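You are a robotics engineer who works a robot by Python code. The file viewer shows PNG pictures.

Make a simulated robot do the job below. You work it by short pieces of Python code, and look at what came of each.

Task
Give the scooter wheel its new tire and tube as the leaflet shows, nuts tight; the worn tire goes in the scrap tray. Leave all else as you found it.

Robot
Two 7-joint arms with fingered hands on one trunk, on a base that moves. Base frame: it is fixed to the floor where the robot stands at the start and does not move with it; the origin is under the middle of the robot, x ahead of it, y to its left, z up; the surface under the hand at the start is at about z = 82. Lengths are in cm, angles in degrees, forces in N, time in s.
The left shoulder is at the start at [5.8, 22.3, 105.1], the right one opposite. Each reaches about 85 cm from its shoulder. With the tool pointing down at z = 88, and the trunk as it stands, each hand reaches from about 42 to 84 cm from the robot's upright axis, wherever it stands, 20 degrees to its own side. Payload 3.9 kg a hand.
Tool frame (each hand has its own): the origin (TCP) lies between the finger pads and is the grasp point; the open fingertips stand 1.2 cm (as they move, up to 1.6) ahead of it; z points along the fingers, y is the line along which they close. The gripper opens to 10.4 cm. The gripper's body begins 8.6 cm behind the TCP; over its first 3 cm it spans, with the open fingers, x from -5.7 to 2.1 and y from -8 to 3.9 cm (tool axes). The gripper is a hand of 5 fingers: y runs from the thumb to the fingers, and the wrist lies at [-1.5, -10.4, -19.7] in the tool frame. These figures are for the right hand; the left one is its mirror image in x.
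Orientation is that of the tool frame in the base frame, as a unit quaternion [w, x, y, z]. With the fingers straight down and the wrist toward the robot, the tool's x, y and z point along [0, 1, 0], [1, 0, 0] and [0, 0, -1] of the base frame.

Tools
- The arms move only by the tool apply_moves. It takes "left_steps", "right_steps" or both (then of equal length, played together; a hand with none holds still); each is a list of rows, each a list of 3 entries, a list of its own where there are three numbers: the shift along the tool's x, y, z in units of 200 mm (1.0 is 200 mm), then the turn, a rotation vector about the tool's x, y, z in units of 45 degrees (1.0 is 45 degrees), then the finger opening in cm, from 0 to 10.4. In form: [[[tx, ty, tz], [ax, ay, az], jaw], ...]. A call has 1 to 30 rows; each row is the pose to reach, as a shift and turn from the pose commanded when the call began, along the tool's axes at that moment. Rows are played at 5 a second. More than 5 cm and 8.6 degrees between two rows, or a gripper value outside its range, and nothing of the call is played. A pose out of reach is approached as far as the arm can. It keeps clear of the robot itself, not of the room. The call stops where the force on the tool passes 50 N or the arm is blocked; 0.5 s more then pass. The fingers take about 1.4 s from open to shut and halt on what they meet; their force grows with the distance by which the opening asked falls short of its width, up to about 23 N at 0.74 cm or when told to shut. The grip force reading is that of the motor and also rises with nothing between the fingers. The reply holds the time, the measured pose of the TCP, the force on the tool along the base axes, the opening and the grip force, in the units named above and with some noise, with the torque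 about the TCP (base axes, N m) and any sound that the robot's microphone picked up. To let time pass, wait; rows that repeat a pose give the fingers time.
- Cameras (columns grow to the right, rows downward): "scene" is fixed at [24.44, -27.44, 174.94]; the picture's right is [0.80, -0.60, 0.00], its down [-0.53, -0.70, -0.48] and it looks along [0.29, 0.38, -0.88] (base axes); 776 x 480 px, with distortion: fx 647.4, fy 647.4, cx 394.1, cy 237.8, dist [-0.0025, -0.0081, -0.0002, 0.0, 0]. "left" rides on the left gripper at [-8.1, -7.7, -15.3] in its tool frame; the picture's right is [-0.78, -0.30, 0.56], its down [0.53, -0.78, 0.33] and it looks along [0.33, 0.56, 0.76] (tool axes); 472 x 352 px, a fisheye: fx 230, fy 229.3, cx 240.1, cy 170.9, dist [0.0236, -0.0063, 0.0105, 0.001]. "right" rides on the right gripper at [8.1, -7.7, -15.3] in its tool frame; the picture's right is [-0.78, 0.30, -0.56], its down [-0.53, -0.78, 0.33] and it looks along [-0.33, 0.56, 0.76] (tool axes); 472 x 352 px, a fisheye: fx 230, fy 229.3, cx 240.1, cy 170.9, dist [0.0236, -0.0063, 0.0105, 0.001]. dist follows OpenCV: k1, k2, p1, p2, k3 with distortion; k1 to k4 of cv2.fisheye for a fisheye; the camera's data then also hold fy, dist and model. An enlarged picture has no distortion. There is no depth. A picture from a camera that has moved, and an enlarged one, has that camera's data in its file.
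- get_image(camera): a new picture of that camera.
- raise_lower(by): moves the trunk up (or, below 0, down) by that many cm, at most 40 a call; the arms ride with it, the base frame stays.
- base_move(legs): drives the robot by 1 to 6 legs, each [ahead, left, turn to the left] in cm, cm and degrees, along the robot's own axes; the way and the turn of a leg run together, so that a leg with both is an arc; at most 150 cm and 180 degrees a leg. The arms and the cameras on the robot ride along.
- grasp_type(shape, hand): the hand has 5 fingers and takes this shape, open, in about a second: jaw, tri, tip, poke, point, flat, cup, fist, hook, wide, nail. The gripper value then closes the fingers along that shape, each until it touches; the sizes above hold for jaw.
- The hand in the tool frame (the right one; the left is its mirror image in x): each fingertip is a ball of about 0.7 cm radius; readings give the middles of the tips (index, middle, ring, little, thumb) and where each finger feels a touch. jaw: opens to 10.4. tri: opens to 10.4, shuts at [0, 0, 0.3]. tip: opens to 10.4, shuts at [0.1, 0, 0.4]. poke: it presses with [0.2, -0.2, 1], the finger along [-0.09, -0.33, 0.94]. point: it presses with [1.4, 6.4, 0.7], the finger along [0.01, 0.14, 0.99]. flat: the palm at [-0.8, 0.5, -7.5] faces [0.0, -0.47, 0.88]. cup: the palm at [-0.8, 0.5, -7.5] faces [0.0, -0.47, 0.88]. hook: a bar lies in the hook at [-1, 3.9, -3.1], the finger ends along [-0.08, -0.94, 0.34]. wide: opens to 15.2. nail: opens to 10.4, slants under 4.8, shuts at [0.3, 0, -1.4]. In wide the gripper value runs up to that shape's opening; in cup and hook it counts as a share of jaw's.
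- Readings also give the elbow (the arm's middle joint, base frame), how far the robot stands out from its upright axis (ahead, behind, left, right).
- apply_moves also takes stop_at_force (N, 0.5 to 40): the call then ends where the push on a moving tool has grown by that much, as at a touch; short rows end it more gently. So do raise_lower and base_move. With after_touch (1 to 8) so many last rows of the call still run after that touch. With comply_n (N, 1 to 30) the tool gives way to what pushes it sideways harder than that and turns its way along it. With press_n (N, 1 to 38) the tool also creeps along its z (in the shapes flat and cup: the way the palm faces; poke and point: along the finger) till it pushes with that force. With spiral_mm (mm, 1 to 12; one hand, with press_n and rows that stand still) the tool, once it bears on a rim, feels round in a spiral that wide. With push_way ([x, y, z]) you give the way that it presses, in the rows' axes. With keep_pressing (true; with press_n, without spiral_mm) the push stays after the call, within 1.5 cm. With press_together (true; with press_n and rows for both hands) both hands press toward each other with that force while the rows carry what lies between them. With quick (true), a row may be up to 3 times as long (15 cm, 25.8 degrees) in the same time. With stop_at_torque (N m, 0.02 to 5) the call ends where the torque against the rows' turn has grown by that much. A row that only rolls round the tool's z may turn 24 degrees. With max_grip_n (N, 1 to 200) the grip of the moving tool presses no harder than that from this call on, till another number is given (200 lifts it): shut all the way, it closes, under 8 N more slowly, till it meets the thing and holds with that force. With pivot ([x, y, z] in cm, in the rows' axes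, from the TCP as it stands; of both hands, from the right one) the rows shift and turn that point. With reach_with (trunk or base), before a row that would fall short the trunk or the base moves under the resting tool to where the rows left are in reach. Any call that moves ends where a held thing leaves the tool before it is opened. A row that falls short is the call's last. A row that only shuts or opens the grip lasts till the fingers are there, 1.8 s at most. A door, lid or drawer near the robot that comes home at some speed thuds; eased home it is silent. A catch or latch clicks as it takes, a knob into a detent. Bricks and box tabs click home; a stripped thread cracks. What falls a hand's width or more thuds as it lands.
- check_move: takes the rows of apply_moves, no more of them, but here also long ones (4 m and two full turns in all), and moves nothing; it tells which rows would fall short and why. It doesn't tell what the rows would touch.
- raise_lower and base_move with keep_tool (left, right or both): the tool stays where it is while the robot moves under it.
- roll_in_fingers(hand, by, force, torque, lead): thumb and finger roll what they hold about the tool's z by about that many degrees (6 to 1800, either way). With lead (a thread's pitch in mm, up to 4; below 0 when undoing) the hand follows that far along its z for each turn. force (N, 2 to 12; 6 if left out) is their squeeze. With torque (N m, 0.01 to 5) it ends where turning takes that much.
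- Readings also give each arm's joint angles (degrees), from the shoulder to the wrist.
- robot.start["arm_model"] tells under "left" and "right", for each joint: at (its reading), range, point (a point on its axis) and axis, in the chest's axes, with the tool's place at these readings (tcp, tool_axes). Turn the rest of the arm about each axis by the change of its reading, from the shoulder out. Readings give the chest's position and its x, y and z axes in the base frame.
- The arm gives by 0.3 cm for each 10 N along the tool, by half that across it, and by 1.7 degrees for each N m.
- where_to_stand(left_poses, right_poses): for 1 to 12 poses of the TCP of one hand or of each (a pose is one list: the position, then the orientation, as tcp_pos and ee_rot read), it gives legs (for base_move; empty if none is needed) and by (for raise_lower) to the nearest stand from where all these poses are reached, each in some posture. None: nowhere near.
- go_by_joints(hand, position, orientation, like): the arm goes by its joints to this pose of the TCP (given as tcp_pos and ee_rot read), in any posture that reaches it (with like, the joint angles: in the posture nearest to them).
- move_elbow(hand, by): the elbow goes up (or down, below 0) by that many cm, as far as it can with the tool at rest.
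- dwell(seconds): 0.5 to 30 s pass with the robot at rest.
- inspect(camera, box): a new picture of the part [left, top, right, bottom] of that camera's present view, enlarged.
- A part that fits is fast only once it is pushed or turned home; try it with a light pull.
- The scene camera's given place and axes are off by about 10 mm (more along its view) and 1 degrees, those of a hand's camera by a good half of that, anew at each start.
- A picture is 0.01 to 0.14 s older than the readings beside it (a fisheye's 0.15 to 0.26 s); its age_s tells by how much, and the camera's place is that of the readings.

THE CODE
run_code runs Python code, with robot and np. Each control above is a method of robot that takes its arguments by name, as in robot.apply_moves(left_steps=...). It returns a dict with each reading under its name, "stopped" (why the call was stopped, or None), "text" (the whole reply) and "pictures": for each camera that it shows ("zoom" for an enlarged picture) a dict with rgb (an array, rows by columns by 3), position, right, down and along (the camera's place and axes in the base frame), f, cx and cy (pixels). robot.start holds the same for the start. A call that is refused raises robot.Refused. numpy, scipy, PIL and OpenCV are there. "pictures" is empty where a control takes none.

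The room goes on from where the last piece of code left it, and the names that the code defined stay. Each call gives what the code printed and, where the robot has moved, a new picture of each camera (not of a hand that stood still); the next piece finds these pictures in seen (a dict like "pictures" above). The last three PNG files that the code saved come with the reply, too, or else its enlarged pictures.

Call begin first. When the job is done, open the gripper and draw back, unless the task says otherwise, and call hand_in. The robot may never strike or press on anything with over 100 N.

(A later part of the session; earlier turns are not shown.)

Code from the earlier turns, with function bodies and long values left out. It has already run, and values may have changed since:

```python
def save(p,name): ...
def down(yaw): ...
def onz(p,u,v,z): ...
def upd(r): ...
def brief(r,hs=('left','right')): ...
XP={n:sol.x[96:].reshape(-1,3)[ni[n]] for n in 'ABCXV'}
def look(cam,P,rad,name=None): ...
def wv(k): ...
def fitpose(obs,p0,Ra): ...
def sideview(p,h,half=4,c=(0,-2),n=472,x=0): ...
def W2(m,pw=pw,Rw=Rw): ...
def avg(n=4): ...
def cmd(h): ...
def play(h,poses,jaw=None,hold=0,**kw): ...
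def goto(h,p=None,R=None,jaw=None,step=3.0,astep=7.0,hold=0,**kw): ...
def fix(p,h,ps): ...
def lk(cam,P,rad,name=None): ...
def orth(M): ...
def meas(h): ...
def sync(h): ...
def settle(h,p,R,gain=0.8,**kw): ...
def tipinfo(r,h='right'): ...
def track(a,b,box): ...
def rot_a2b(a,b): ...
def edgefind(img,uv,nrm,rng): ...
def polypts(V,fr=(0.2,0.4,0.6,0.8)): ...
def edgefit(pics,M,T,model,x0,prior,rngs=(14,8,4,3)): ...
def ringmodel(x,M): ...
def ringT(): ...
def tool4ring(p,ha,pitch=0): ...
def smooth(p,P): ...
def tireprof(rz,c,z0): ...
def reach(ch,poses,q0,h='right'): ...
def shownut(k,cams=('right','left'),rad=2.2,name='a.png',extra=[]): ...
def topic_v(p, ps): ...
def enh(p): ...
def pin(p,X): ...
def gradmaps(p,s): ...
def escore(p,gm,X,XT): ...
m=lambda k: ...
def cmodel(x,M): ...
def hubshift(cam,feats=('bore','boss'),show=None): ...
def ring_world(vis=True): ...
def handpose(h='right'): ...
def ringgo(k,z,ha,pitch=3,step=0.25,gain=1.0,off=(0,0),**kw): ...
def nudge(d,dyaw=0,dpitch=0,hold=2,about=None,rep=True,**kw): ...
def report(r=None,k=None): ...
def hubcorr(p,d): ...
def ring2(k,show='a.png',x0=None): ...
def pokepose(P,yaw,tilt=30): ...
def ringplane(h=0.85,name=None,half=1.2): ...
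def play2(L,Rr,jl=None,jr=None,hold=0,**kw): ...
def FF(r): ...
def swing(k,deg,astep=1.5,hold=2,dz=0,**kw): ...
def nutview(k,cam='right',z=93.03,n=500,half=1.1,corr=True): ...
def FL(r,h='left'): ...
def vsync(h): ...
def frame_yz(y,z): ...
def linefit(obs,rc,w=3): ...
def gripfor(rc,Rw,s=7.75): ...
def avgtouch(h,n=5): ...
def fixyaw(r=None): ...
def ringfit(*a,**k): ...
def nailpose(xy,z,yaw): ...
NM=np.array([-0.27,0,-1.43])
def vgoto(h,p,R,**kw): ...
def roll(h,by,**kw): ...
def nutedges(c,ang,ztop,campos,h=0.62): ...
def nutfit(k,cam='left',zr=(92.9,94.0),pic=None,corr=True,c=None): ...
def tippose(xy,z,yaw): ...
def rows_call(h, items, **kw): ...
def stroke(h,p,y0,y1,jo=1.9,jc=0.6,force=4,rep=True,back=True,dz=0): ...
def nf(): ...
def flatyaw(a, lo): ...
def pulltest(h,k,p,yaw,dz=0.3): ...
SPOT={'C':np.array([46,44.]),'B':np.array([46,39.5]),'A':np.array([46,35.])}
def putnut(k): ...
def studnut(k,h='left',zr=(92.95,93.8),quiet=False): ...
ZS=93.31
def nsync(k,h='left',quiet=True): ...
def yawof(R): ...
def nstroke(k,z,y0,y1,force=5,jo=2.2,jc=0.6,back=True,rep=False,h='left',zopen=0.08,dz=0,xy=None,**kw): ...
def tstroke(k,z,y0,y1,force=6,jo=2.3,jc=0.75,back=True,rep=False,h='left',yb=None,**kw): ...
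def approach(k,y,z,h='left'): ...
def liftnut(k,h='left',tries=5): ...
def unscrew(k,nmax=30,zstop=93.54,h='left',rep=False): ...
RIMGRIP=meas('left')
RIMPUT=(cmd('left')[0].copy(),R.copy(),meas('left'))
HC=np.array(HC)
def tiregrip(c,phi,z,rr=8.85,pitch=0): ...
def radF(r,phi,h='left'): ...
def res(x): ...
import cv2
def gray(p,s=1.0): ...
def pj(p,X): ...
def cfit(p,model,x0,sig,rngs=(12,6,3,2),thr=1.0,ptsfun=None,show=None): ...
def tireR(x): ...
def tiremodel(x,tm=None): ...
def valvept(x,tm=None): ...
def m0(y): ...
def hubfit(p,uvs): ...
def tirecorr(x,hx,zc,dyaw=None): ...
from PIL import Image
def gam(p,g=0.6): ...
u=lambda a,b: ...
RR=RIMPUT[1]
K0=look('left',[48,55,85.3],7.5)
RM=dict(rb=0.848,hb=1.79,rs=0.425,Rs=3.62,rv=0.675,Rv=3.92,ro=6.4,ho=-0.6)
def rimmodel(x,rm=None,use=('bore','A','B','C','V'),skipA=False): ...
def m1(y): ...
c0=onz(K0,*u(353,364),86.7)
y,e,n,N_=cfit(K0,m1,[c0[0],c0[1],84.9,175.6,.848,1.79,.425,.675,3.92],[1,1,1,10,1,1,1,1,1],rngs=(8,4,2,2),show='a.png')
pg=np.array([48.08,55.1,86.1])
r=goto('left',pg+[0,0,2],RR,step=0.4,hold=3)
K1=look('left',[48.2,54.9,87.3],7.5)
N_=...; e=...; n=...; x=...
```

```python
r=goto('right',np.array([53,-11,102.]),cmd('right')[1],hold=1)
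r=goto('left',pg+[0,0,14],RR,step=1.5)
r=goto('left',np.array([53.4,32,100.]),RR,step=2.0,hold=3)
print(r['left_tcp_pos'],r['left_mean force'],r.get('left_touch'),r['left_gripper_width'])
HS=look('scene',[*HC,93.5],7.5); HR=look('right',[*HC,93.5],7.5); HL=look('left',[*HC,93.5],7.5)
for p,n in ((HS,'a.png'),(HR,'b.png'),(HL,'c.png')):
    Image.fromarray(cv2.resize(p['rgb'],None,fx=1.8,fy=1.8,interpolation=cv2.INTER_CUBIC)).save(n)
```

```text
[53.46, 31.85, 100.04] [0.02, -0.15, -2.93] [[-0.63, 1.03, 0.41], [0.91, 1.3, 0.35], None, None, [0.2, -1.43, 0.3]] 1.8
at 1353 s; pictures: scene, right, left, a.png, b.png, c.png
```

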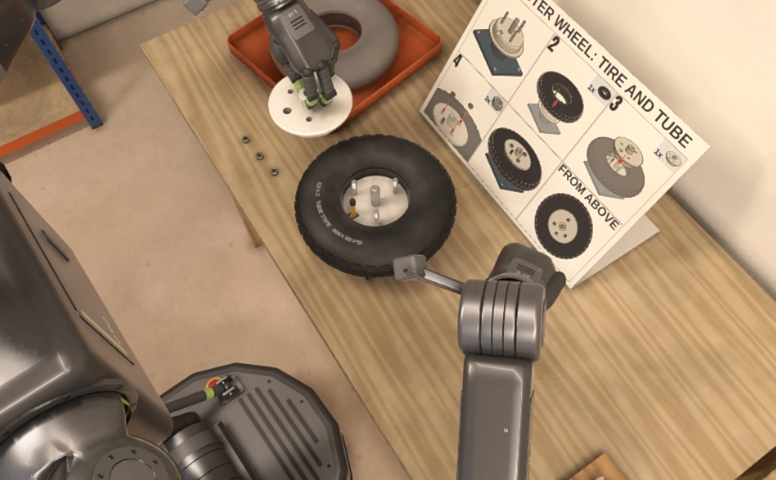

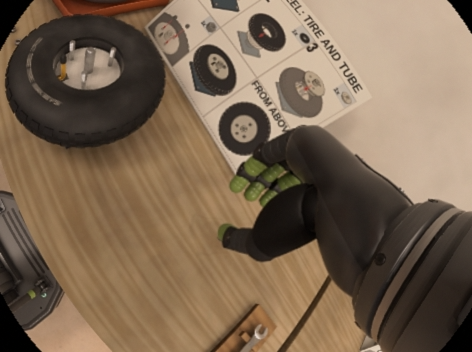

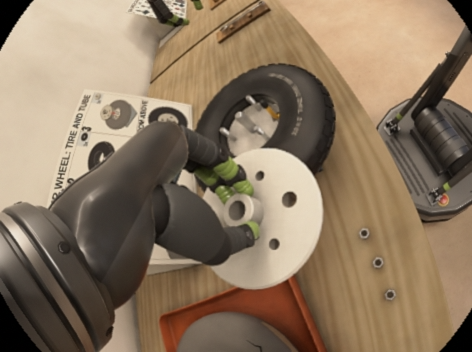

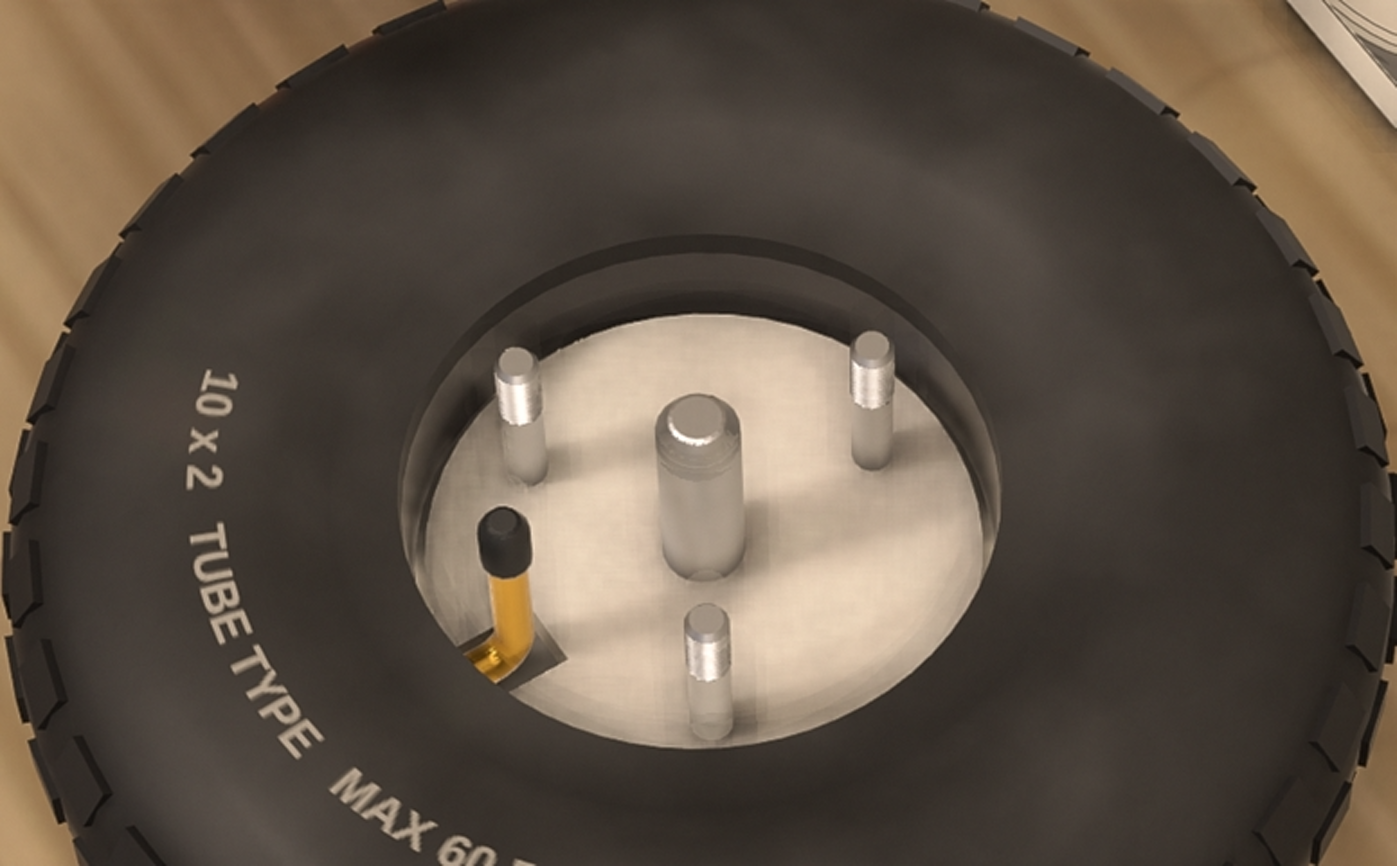

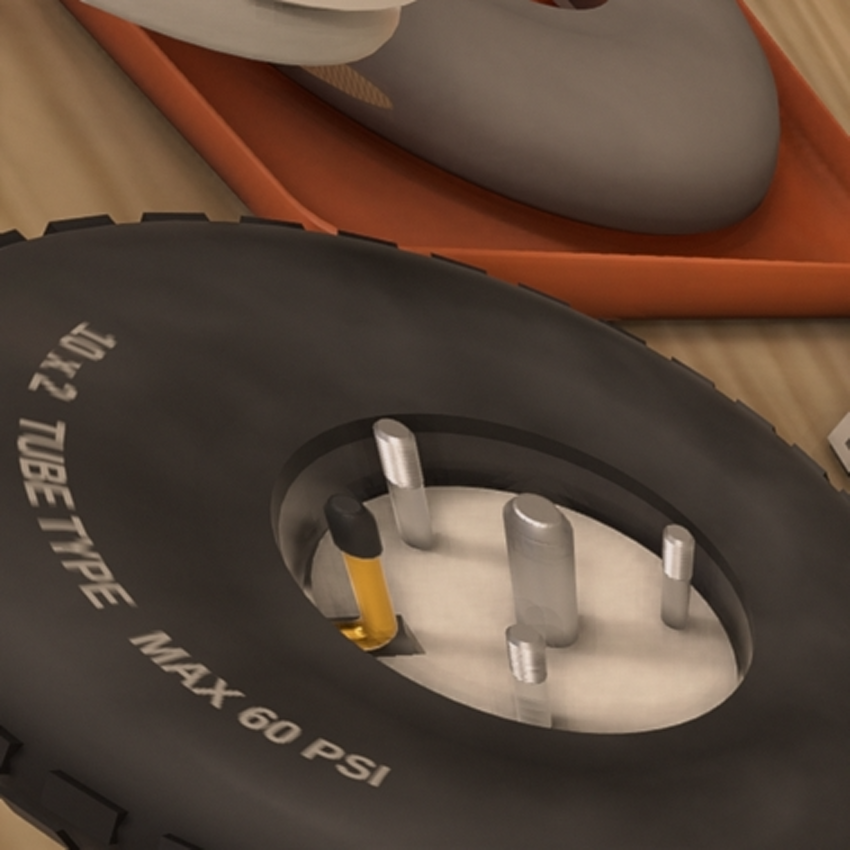

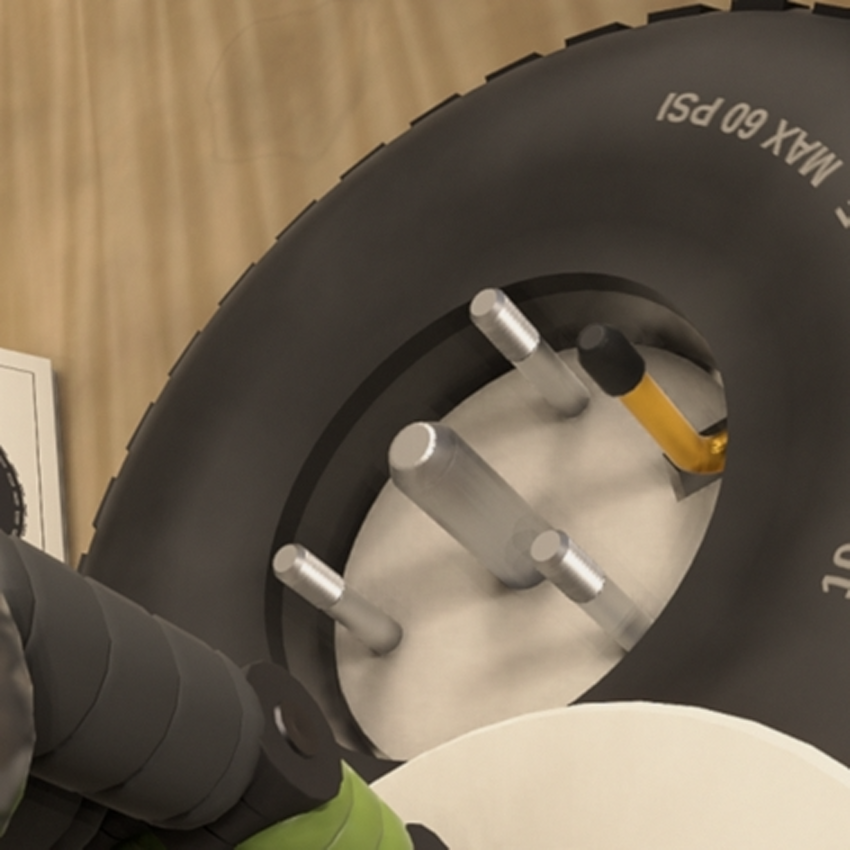

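```python
hS,rs=hubfit(HS,[u(872,345),u(707,619),u(515,362),u(695,416)]); print('scene',hS,rs, onz(HS,*u(503,521),93.92+hS[2])-hS[:3])
hR,rs=hubfit(HR,[u(677,534),u(522,635),u(391,430),u(532,507)]); print('right',hR,rs, onz(HR,*u(345,503),93.92+hR[2])-hR[:3])
hL,rs=hubfit(HL,[u(286,558),u(484,302),u(546,546),u(411,445)]); print('left',hL,rs, onz(HL,*u(593,337),93.92+hL[2])-hL[:3])
def rimleft(show=None):
    p,R=meas('left'); c=p+np.array([0.25,-0.2,-1.5])
    K=look('left',c+[0,0,0.5],7.5)
    return cfit(K,lambda xx:rimmodel(xx,use=('bore','B','C','V')),[*c,0,0,175.6],[2,2,2,10,10,10],rngs=(10,5,3,2),show=show)
x,e,n,N_=rimleft(); print(x,e,n,N_)
pn,Rn=tirecorr(x,np.zeros(4),97.4)
r=goto('left',pn+[0,0,1.3],Rn,step=1.5)
r=goto('left',pn,Rn,step=0.5,hold=3)
print(r['left_tcp_pos'],r['left_mean force'],r.get('left_touch'),r['left_gripper_width'])
x,e,n,N_=rimleft('a.png'); print(x,e,n,N_)
Ks=look('scene',[*HC,96],7.5)
xs,e,n,N_=cfit(Ks,lambda xx:rimmodel(xx,use=('B','C','V')),x+np.r_[hS[:3],0,0,0],[1,1,0.03,0.3,0.3,10],rngs=(10,5,3,2),show='b.png'); print(xs-np.r_[hS[:3],0,0,hS[3]],e,n,N_)
Kr=look('right',[*HC,96],7.5,'c.png')
```

```text
scene [-0.022 -0.009  0.     0.05 ] [-0.2 -0.3 -0.3 -0.2 -0.2 -0.3  0.8  0.9  0.   0.1] [49.769 16.006 93.92 ]
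right [-0.065  0.062 -0.034 -0.025] [ 0.  -0.3 -0.3 -0.6 -1.  -0.9  1.4  1.8 -0.3 -0.1] [49.813 16.101 93.92 ]
left [ 0.019  0.114 -0.067 -0.114] [-0.8  0.1 -0.1 -0.9  0.3 -0.1  0.4  0.7 -0.7 -0.2] [49.74  15.891 93.92 ]
[ 53.686  31.818  98.36    0.215   0.183 174.92 ] 0.013795664065177547 76 76
[53.18, 15.73, 99.0] [0.17, -0.11, -2.86] [[-0.7, 0.95, 0.42], [0.84, 1.28, 0.22], None, None, [0.1, -1.46, 0.31]] 1.79
[ 53.588  15.515  97.572  -0.914  -1.224 174.571] 0.020917723852512247 76 76
[ 53.501  15.628  97.569  -1.06   -1.21  174.429] 0.12564919726425827 52 52
at 1357 s; pictures: scene, left, a.png, b.png, c.png
```

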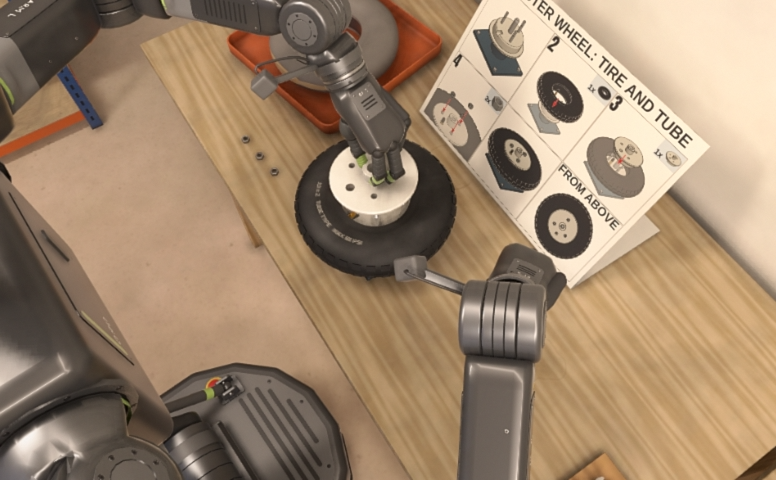

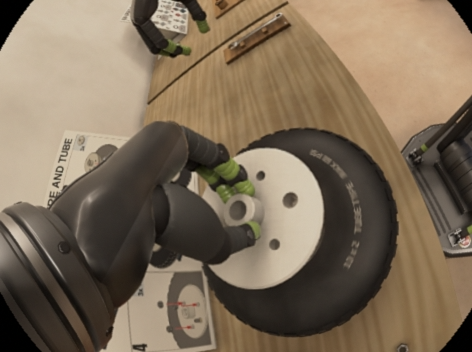

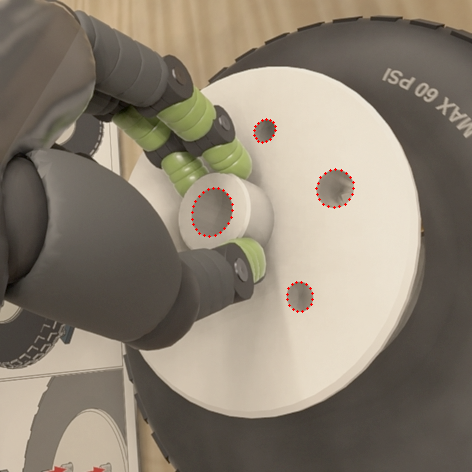

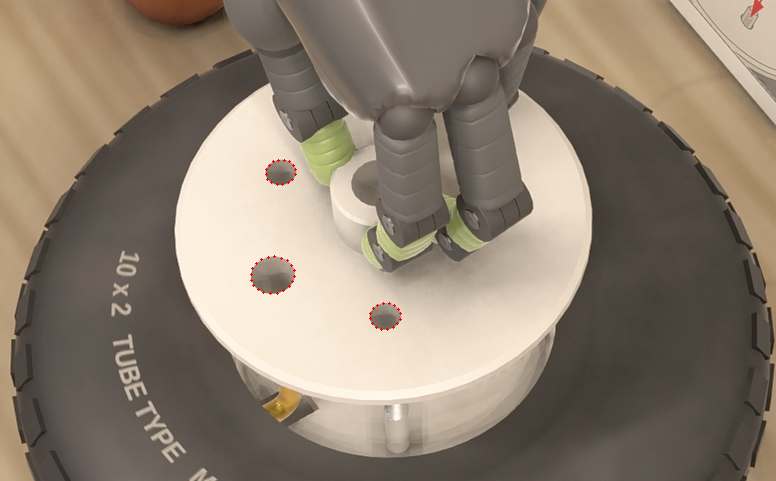

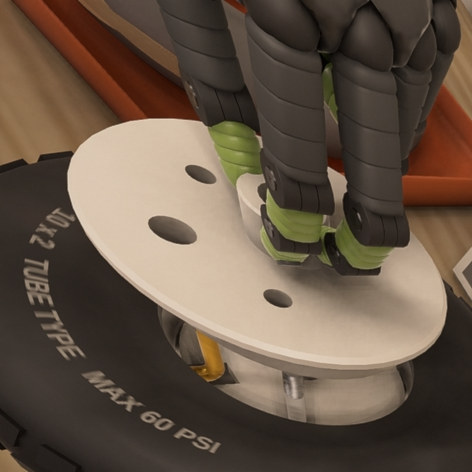

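```python
def rimall(show=False):
    x,e,n,N_=rimleft()
    Ks=look('scene',[*HC,x[2]],7.5)
    xs,e1,n1,_=cfit(Ks,lambda xx:rimmodel(xx,use=('B','C','V')),x+np.r_[hS[:3],0,0,0],[1,1,0.03,0.3,0.3,10],rngs=(10,5,3,2),show='b.png' if show else None); xs=xs-np.r_[hS[:3],0,0,hS[3]]
    Kr=look('right',[*HC,x[2]],7.5)
    xr,e2,n2,_=cfit(Kr,lambda xx:rimmodel(xx,use=('B','C','V')),x+np.r_[hR[:3],0,0,0],[1,1,0.03,0.3,0.3,10],rngs=(10,5,3,2),show='c.png' if show else None); xr=xr-np.r_[hR[:3],0,0,hR[3]]
    print('L',x,'%.2f'%e,n);print('S',xs,'%.2f'%e1,n1);print('R',xr,'%.2f'%e2,n2)
    return x,xs,xr
xm=(x+xs-np.r_[hS[:3],0,0,hS[3]])/2
pn,Rn=tirecorr(xm,np.zeros(4),97.05)
r=goto('left',pn,Rn,step=0.2,astep=0.5,hold=4)
print(r['left_tcp_pos'],r['left_mean force'])
x,xs,xr=rimall(True)
```

```text
[53.43, 15.68, 98.34] [0.18, 0.11, -3.19]
L [ 53.659  15.729  96.835   0.653  -0.207 176.502] 0.04 76
S [ 53.675  15.818  96.834   0.594  -0.176 176.366] 0.03 52
R [ 53.702  15.728  96.832   0.58   -0.193 176.412] 0.03 52
at 1359 s; pictures: scene, left, b.png, c.png
```

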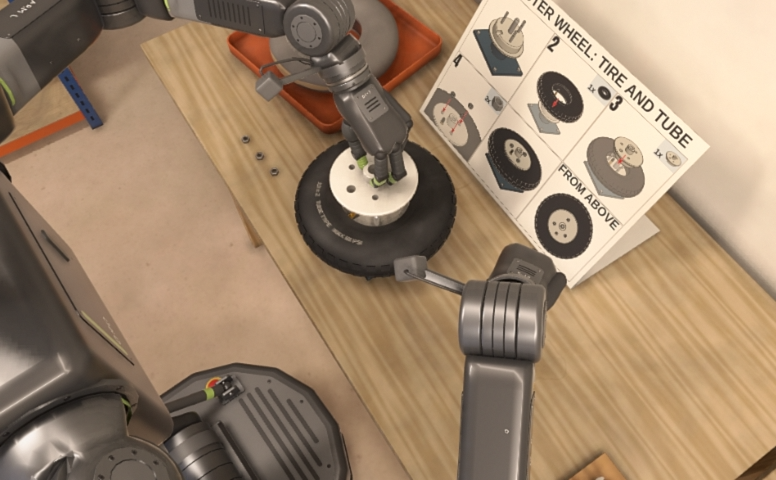

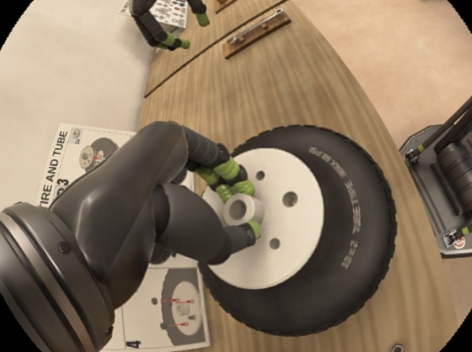

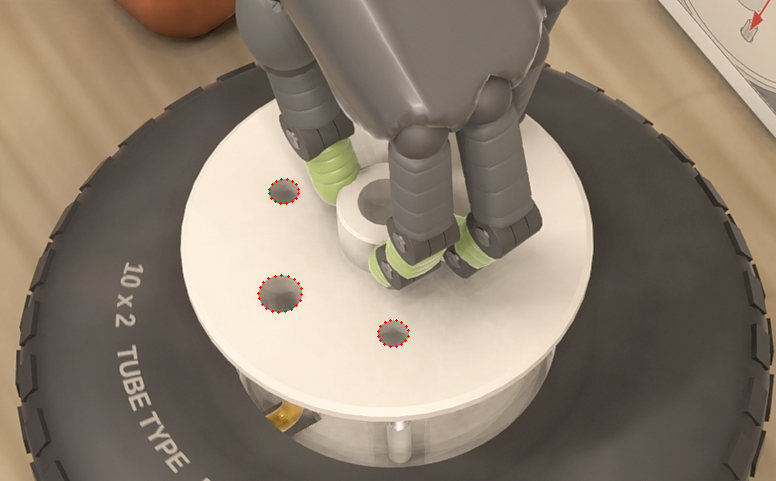

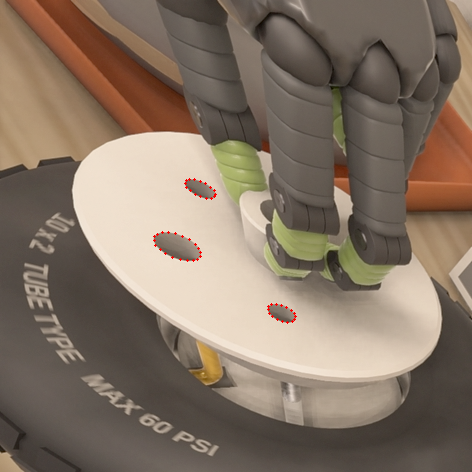

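```python
def rimstep(xm,zc,gain=0.7,**kw):
    xg=xm.copy(); tgt=np.array([*HC,xm[2],0,0,175.6]); xg=tgt+(xm-tgt)*gain
    pn,Rn=tirecorr(xg,np.zeros(4),zc)
    r=goto('left',pn,Rn,step=0.1,astep=0.5,hold=3,**kw)
    print(r['left_tcp_pos'],r.get('left_mean force',r['left_wrist_force']),r['left_wrist_torque'],r['stopped']); return r
r=rimstep((x+xs+xr)/3,96.25,stop_at_force=3)
x,xs,xr=rimall(True)
```

```text
[53.37, 15.69, 97.88] [0.5, 0.06, -3.05] [-0.02, 0.01, -0.01] None
L [ 53.613  15.672  96.407   0.415  -0.574 176.056] 0.04 76
S [ 53.608  15.699  96.404   0.235  -0.519 175.895] 0.02 52
R [ 53.634  15.543  96.39   -0.013  -0.568 175.837] 0.23 52
at 1361 s; pictures: scene, left, b.png, c.png
```

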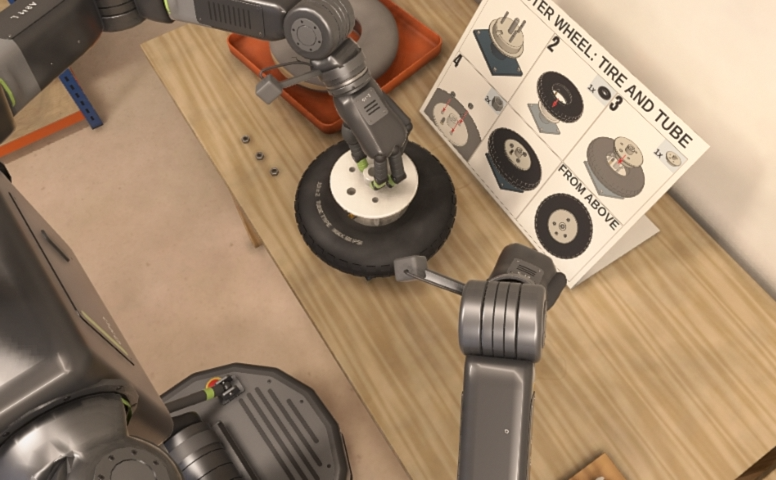

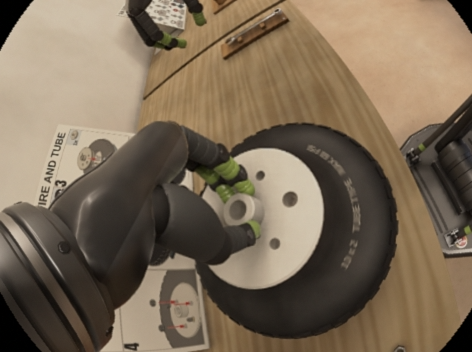

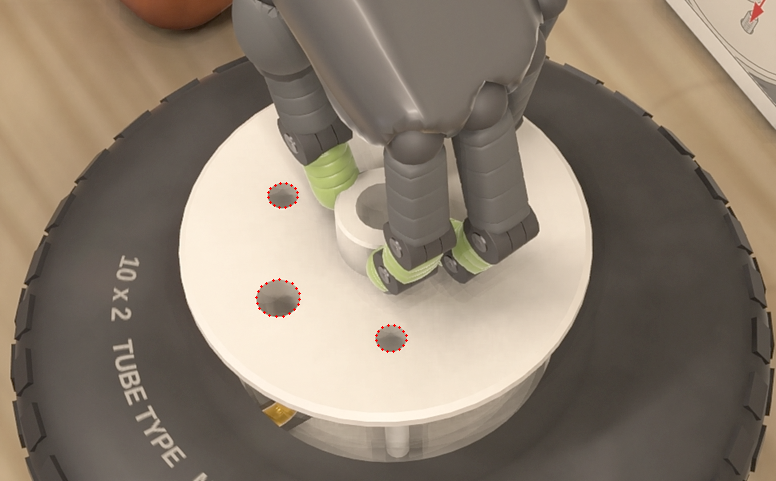

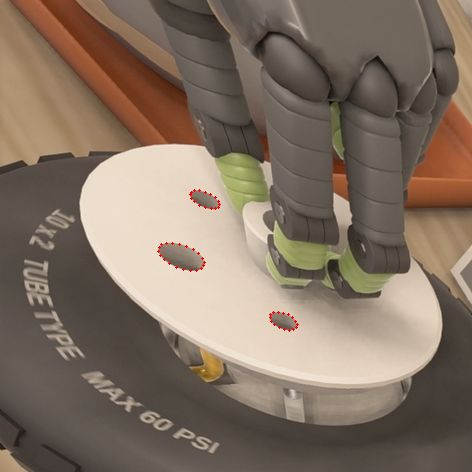

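```python
r=rimstep((x+xs+xr)/3,95.3,gain=0.6,stop_at_force=3)
x,xs,xr=rimall(True)
if not r['stopped']:
    r=rimstep((x+xs+xr)/3,93.8,gain=0.5,stop_at_force=3)
    x,xs,xr=rimall(True)
```

```text
[53.44, 15.58, 96.84] [0.23, -0.06, -3.04] [-0.02, 0.01, 0.03] None
L [ 53.66   15.59   95.241  -0.028  -0.125 176.051] 0.02 76
S [ 53.602  15.653  95.239  -0.094  -0.092 175.914] 0.03 52
R [ 53.638  15.53   95.229  -0.23   -0.121 175.927] 0.22 52
[53.37, 15.62, 95.45] [-0.31, -0.1, -3.05] [-0.02, -0.02, -0.01] None
L [ 53.678  15.65   93.96    0.039   0.534 176.455] 0.01 76
S [ 53.586  15.61   93.955  -0.251   0.575 176.261] 0.22 52
R [ 53.624  15.433  93.941  -0.563   0.503 176.23 ] 0.22 52
at 1368 s; pictures: scene, left, b.png, c.png
```

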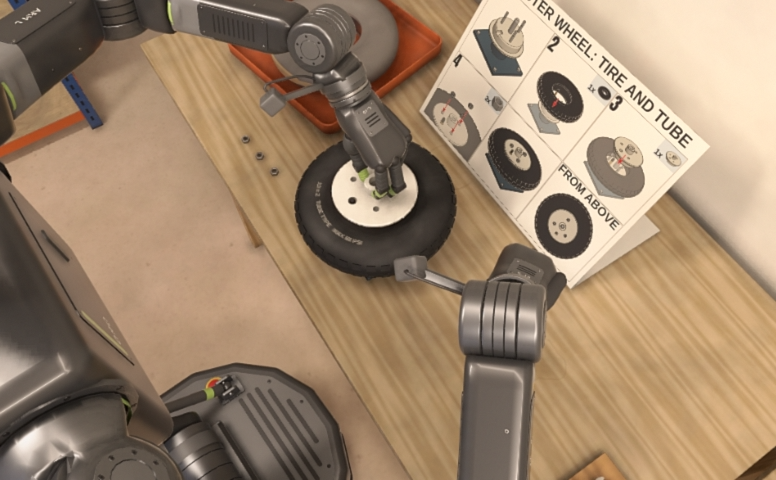

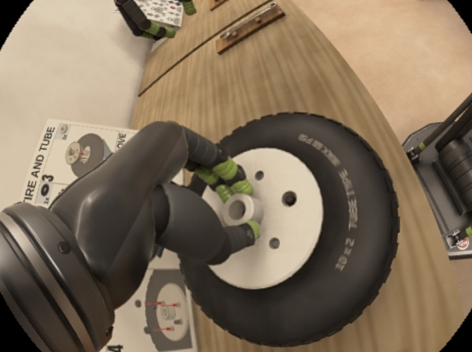

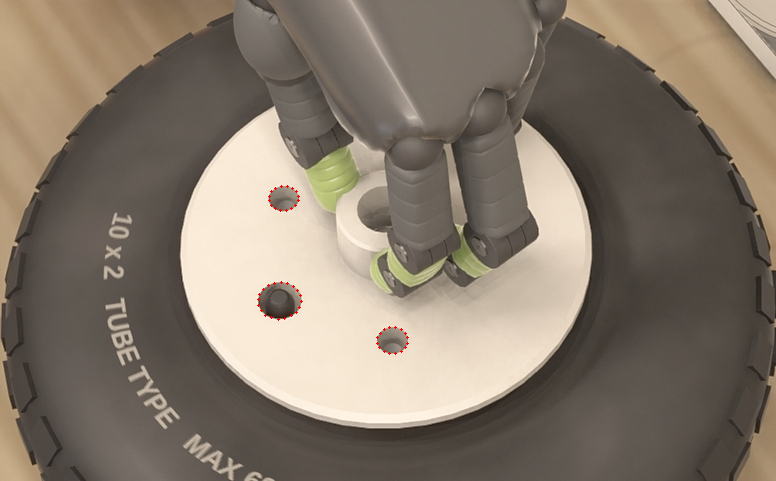

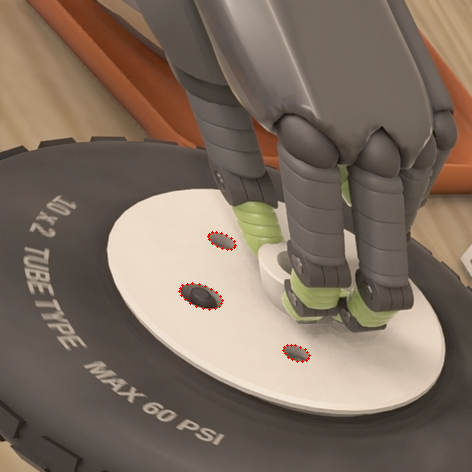

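```python
xm=(x+xs)/2
r=rimstep(xm,92.0,gain=0.5,stop_at_force=6)
r=robot.dwell(seconds=0.6); print(r['left_tcp_pos'],r['left_mean force'],r['left_wrist_torque'],r['left_touch'])
x,e,n,N_=rimleft('a.png'); print(x,e,n)
z2=robot.inspect(camera='scene',box=[325,155,425,245])['pictures']['zoom']; save(z2,'b.png')
Kr=look('right',[*HC,92.5],7.5,'c.png')
```

```text
[53.33, 15.65, 93.95] [-0.2, -0.1, -1.2] [-0.1, 0.0, 0.0] stopped in row 19 (left hand): the force on the tool changed by as much as was asked; the commanded pose now lies on the row's line, as far along as the tool got
[53.33, 15.65, 93.95] [-0.47, -0.23, -1.25] [-0.11, -0.01, -0.02] [[-0.61, 1.04, 0.29], [0.58, 1.34, 0.99], None, None, [0.13, -1.29, 0.21]]
[ 53.849  15.432  92.309  -5.304  -2.101 176.052] 0.6509543708478458 50
at 1372 s; pictures: scene, left, a.png, b.png, c.png
```

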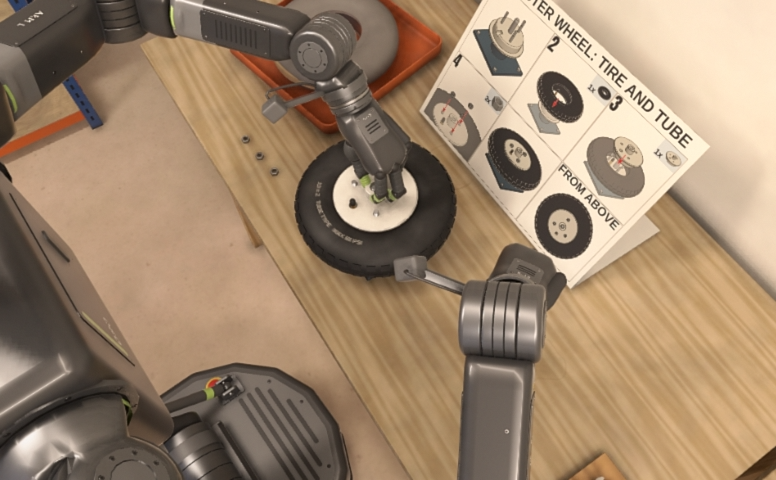

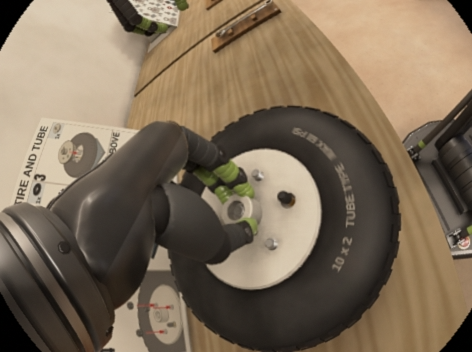

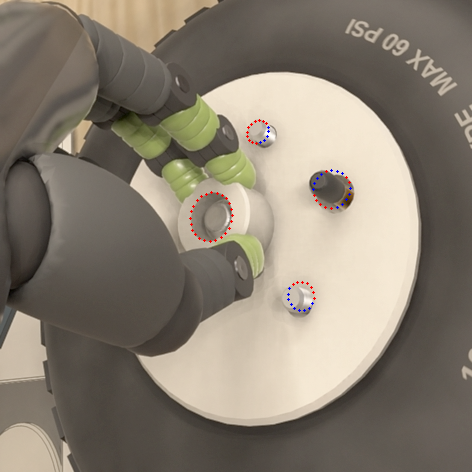

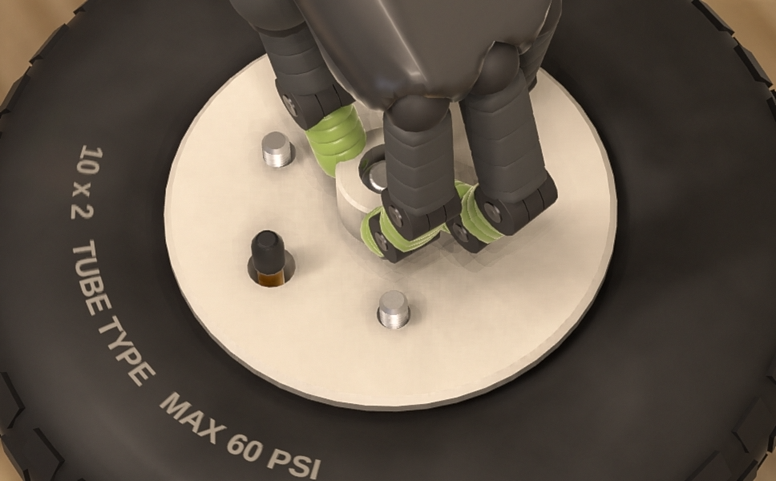

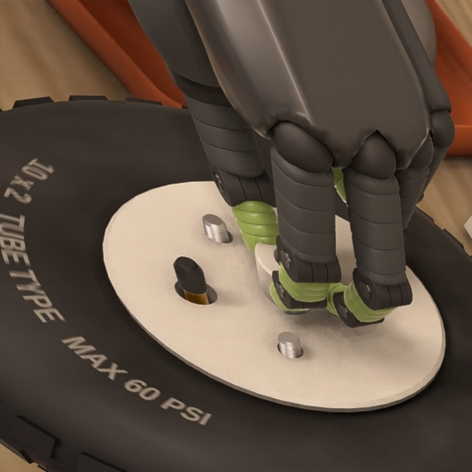

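```python
p,R=cmd('left')
r=goto('left',p-[0,0,0.12],R,hold=3); print(r['left_tcp_pos'],r['left_mean force'])
r=goto('left',None,None,jaw=0,hold=2,max_grip_n=6)
r=goto('left',None,None,jaw=3.8,hold=3); print(r['left_tcp_pos'],r['left_mean force'])
r=goto('left',p+[0,0,3],R,step=0.6,hold=3)
K=look('left',[*HC,93],7.5); Image.fromarray(cv2.resize(K['rgb'],None,fx=1.8,fy=1.8,interpolation=cv2.INTER_CUBIC)).save('a.png')
r=goto('left',np.array([51,32,101.]),R,hold=1)
KS=look('scene',[*HC,93.5],7.5); Image.fromarray(cv2.resize(KS['rgb'],None,fx=1.8,fy=1.8,interpolation=cv2.INTER_CUBIC)).save('b.png')
KR=look('right',[*HC,93.5],7.5); Image.fromarray(cv2.resize(KR['rgb'],None,fx=1.8,fy=1.8,interpolation=cv2.INTER_CUBIC)).save('c.png')
for P_,hh in ((KS,hS),(KR,hR)):
    xx,e,n,N_=cfit(P_,lambda xx:rimmodel(xx,use=('bore',)),np.r_[HC+hh[:2],92.43+hh[2],0,0,175.6],[0.02,0.02,1,0.01,0.01,0.01],rngs=(4,2,2)); print(xx[:3]-hh[:3],e,n)
```

```text
[53.34, 15.64, 93.91] [-2.37, 1.79, 0.8]
[53.37, 15.47, 94.03] [-0.17, 0.16, -0.08]
[53.663 15.596 92.496] 0.024474172099811668 24
[53.808 15.6   92.471] 0.04843514397082474 22
at 1382 s; pictures: scene, left, a.png, b.png, c.png
```

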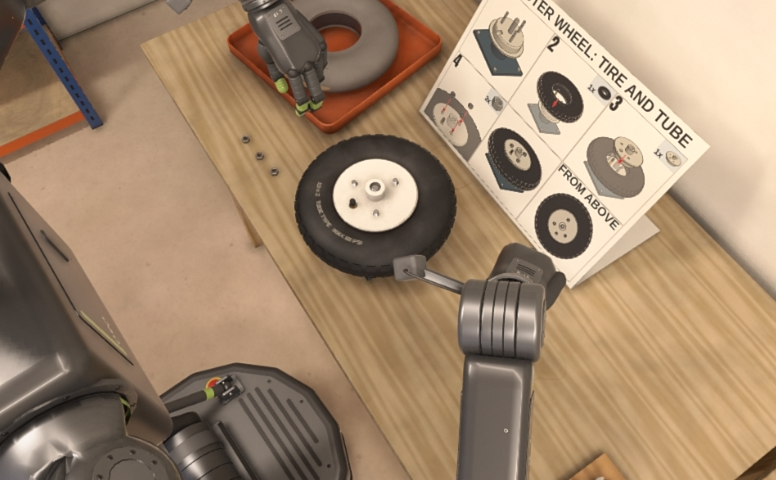

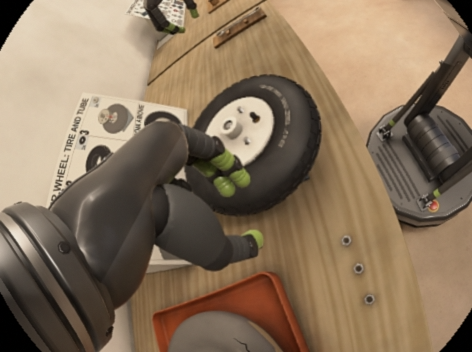

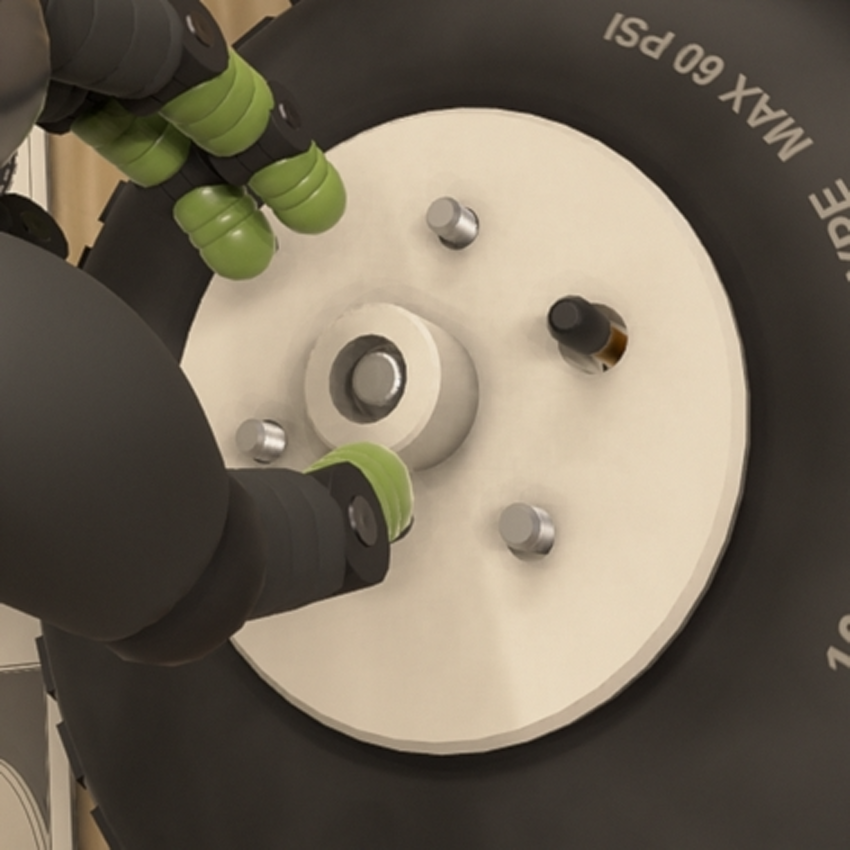

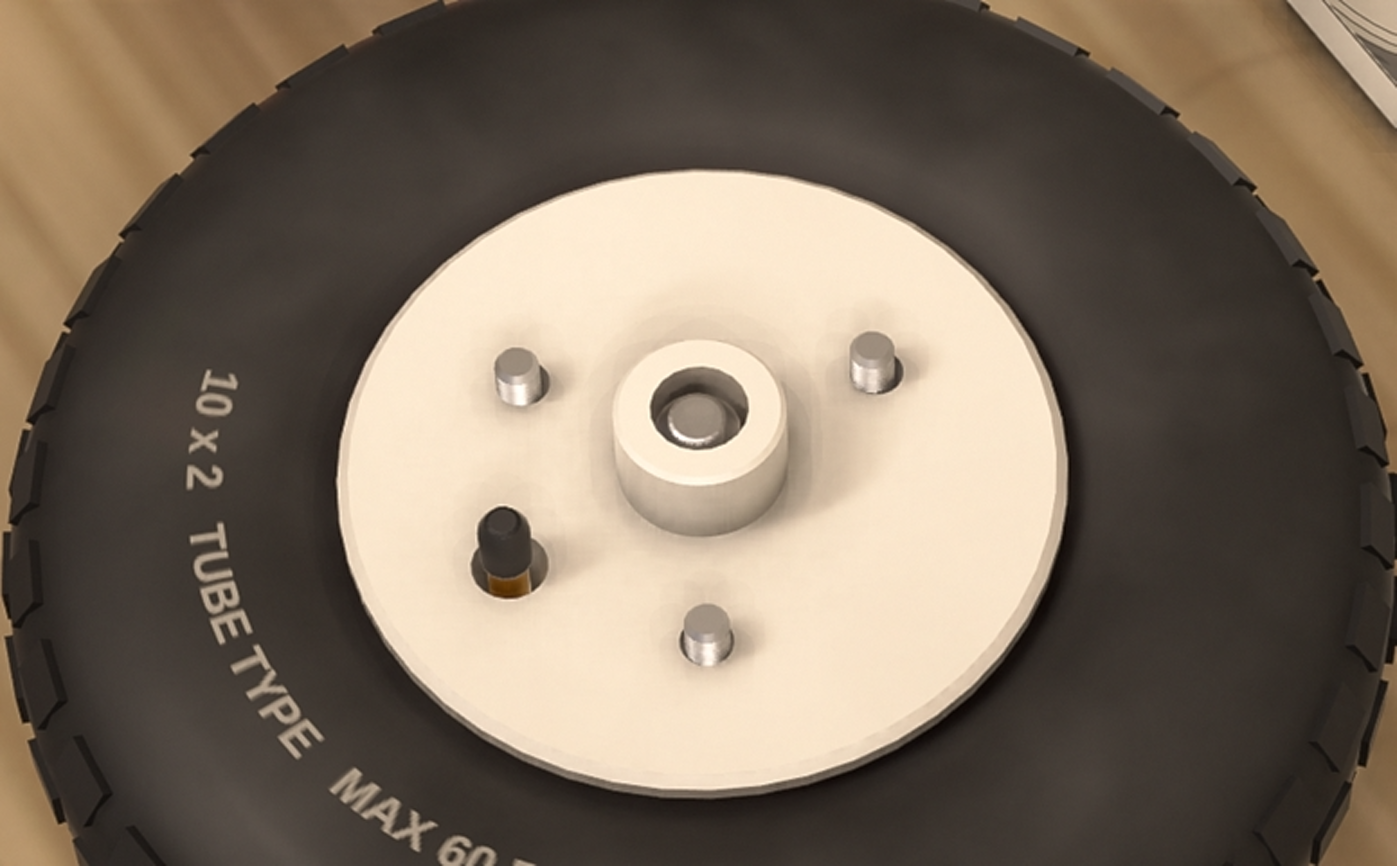

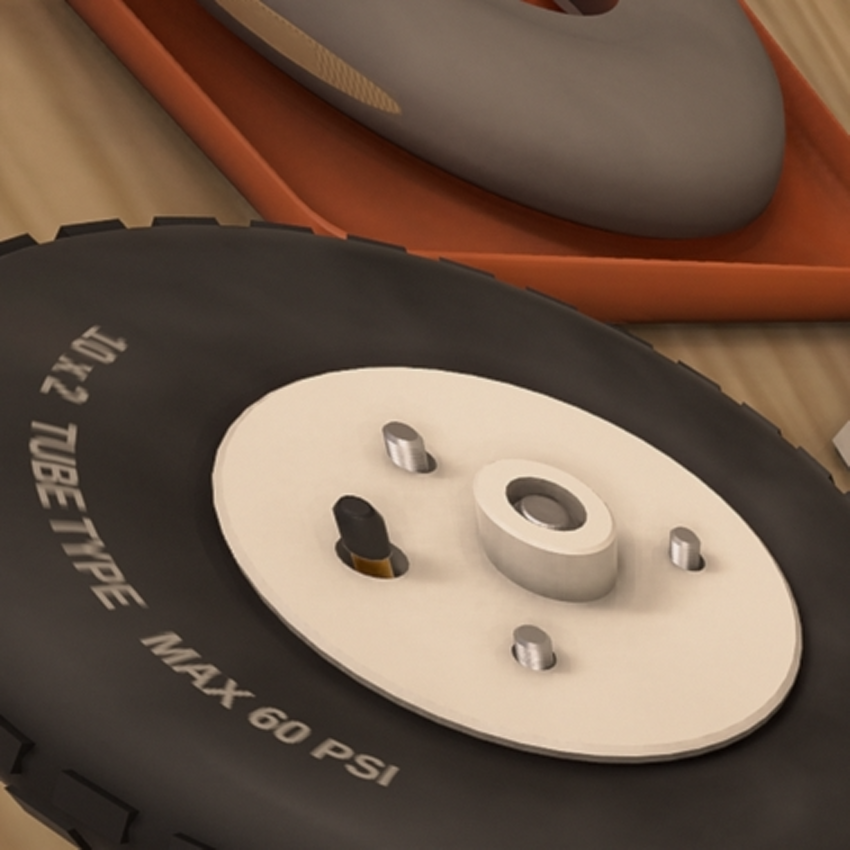

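```python
hK,rs=hubfit(K,[u(250,440),u(441,216),u(519,524),u(375,378)]); print(hK,rs)
hR2,rs=hubfit(KR,[u(684,536),u(530,636),u(400,433),u(542,508)]); print(hR2,rs)
rays=[]
for P_,hh in ((KS,hS),(KR,hR2),(K,hK)):
    xx,e,n,N_=cfit(P_,lambda xx:rimmodel(xx,use=('bore',)),np.r_[HC+hh[:2],92.43+hh[2],0,0,175.6],[1,1,0.01,0.01,0.01,0.01],rngs=(4,2,2))
    c=xx[:3]+[0,0,RM['hb']]; o=np.array(P_['position']); d=(c-o)/np.linalg.norm(c-o); rays.append((c-hh[:3],d)); print(c-hh[:3],d,e)
A=sum(np.eye(3)-np.outer(d,d) for c,d in rays); b=sum((np.eye(3)-np.outer(d,d))@c for c,d in rays); cb=np.linalg.solve(A,b)
print('bore now',cb,'before',F_bore,[np.round(np.linalg.norm((np.eye(3)-np.outer(d,d))@(cb-c)),3) for c,d in rays])
import dis
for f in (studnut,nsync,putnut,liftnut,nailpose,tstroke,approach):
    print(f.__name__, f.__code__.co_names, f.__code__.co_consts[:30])
```

```text
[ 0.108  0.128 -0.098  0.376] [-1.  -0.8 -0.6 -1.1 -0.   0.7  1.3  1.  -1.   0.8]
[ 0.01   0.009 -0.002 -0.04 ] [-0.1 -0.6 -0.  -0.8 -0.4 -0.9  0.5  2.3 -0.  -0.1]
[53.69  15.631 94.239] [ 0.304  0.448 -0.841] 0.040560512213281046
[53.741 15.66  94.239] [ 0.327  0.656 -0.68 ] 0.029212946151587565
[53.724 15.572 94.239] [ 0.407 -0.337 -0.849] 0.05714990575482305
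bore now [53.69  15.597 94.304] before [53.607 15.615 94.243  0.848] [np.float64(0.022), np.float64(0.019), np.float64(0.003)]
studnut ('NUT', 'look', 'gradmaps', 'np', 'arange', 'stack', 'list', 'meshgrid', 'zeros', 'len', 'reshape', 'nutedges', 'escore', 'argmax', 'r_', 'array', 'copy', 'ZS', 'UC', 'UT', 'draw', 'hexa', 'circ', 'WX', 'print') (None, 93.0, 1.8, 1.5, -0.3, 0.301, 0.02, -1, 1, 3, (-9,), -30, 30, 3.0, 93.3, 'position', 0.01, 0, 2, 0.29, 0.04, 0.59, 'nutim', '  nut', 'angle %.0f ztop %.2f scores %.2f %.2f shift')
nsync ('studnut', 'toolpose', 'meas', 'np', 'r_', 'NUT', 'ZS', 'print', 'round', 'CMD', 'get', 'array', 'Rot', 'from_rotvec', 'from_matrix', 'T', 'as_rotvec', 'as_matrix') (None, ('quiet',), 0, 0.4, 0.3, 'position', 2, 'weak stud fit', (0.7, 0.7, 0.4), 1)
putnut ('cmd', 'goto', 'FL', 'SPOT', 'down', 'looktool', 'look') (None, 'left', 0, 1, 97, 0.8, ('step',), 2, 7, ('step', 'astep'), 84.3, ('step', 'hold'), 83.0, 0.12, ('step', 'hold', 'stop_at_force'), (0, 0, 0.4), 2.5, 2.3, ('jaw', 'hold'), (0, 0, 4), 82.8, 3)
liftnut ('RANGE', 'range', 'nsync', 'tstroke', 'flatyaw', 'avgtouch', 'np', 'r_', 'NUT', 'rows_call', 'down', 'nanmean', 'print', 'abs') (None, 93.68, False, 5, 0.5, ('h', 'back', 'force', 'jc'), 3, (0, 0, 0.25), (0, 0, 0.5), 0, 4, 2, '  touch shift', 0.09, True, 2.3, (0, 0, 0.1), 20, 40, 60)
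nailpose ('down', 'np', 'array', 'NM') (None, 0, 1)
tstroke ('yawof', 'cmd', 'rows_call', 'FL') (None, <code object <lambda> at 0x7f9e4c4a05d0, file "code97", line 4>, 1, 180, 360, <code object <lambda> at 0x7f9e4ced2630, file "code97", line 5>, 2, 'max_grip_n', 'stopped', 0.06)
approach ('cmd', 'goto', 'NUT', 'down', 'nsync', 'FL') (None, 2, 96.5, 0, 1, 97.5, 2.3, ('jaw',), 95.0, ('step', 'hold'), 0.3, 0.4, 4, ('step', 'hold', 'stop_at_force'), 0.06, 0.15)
at 1382 s; pictures: none, as the robot has not moved
```

```python
F_bore_old=np.array(F_bore).copy()
r=robot.grasp_type(shape='nail',hand='left'); upd(r)
print(SPOT,NM,ZS)
r=goto('left',*nailpose(SPOT['C'],96,-45),jaw=2.3)
r=goto('left',*nailpose(SPOT['C'],85.2,-30),jaw=2.3,step=1.5,hold=3)
brief(r); print(r['left_fingertips'])
N0=look('left',[*SPOT['C'][:2],83.2],2.5)
Image.fromarray(cv2.resize(N0['rgb'],None,fx=1.8,fy=1.8,interpolation=cv2.INTER_CUBIC)).save('a.png')
z=look('scene',[*SPOT['C'][:2],84],6,'b.png')
```

```text
{'C': array([46., 44.]), 'B': array([46. , 39.5]), 'A': array([46., 35.])} [-0.27  0.   -1.43] 93.31
left pos [46.08 44.23 83.87] z [-0.001  0.002 -1.   ] yaw -30.3 F [-0.1, 0.7, -0.4] T [0.0, 0.04, 0.02] w 2.3 gf 0.0 J [53.6, 80.0, -85.0, 114.3, 58.7, -28.3, 16.6]
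right pos [ 52.81 -11.16 101.99] z [-0.005 -0.004 -1.   ] yaw 24.7 F [-0.4, -0.6, -0.7] T [-0.04, -0.01, 0.02] w 3.01 gf 0.1 J [44.7, 52.8, -31.6, 119.1, 60.2, -83.6, 21.0]
t 1386.9 stopped None []
[[-0.31, 1.93, -1.44], [0.91, -0.41, -4.68], [2.53, -0.71, -5.5], [3.65, -0.82, -6.13], [-0.18, -1.96, -1.51]]
at 1387 s; pictures: scene, left, a.png, b.png
```

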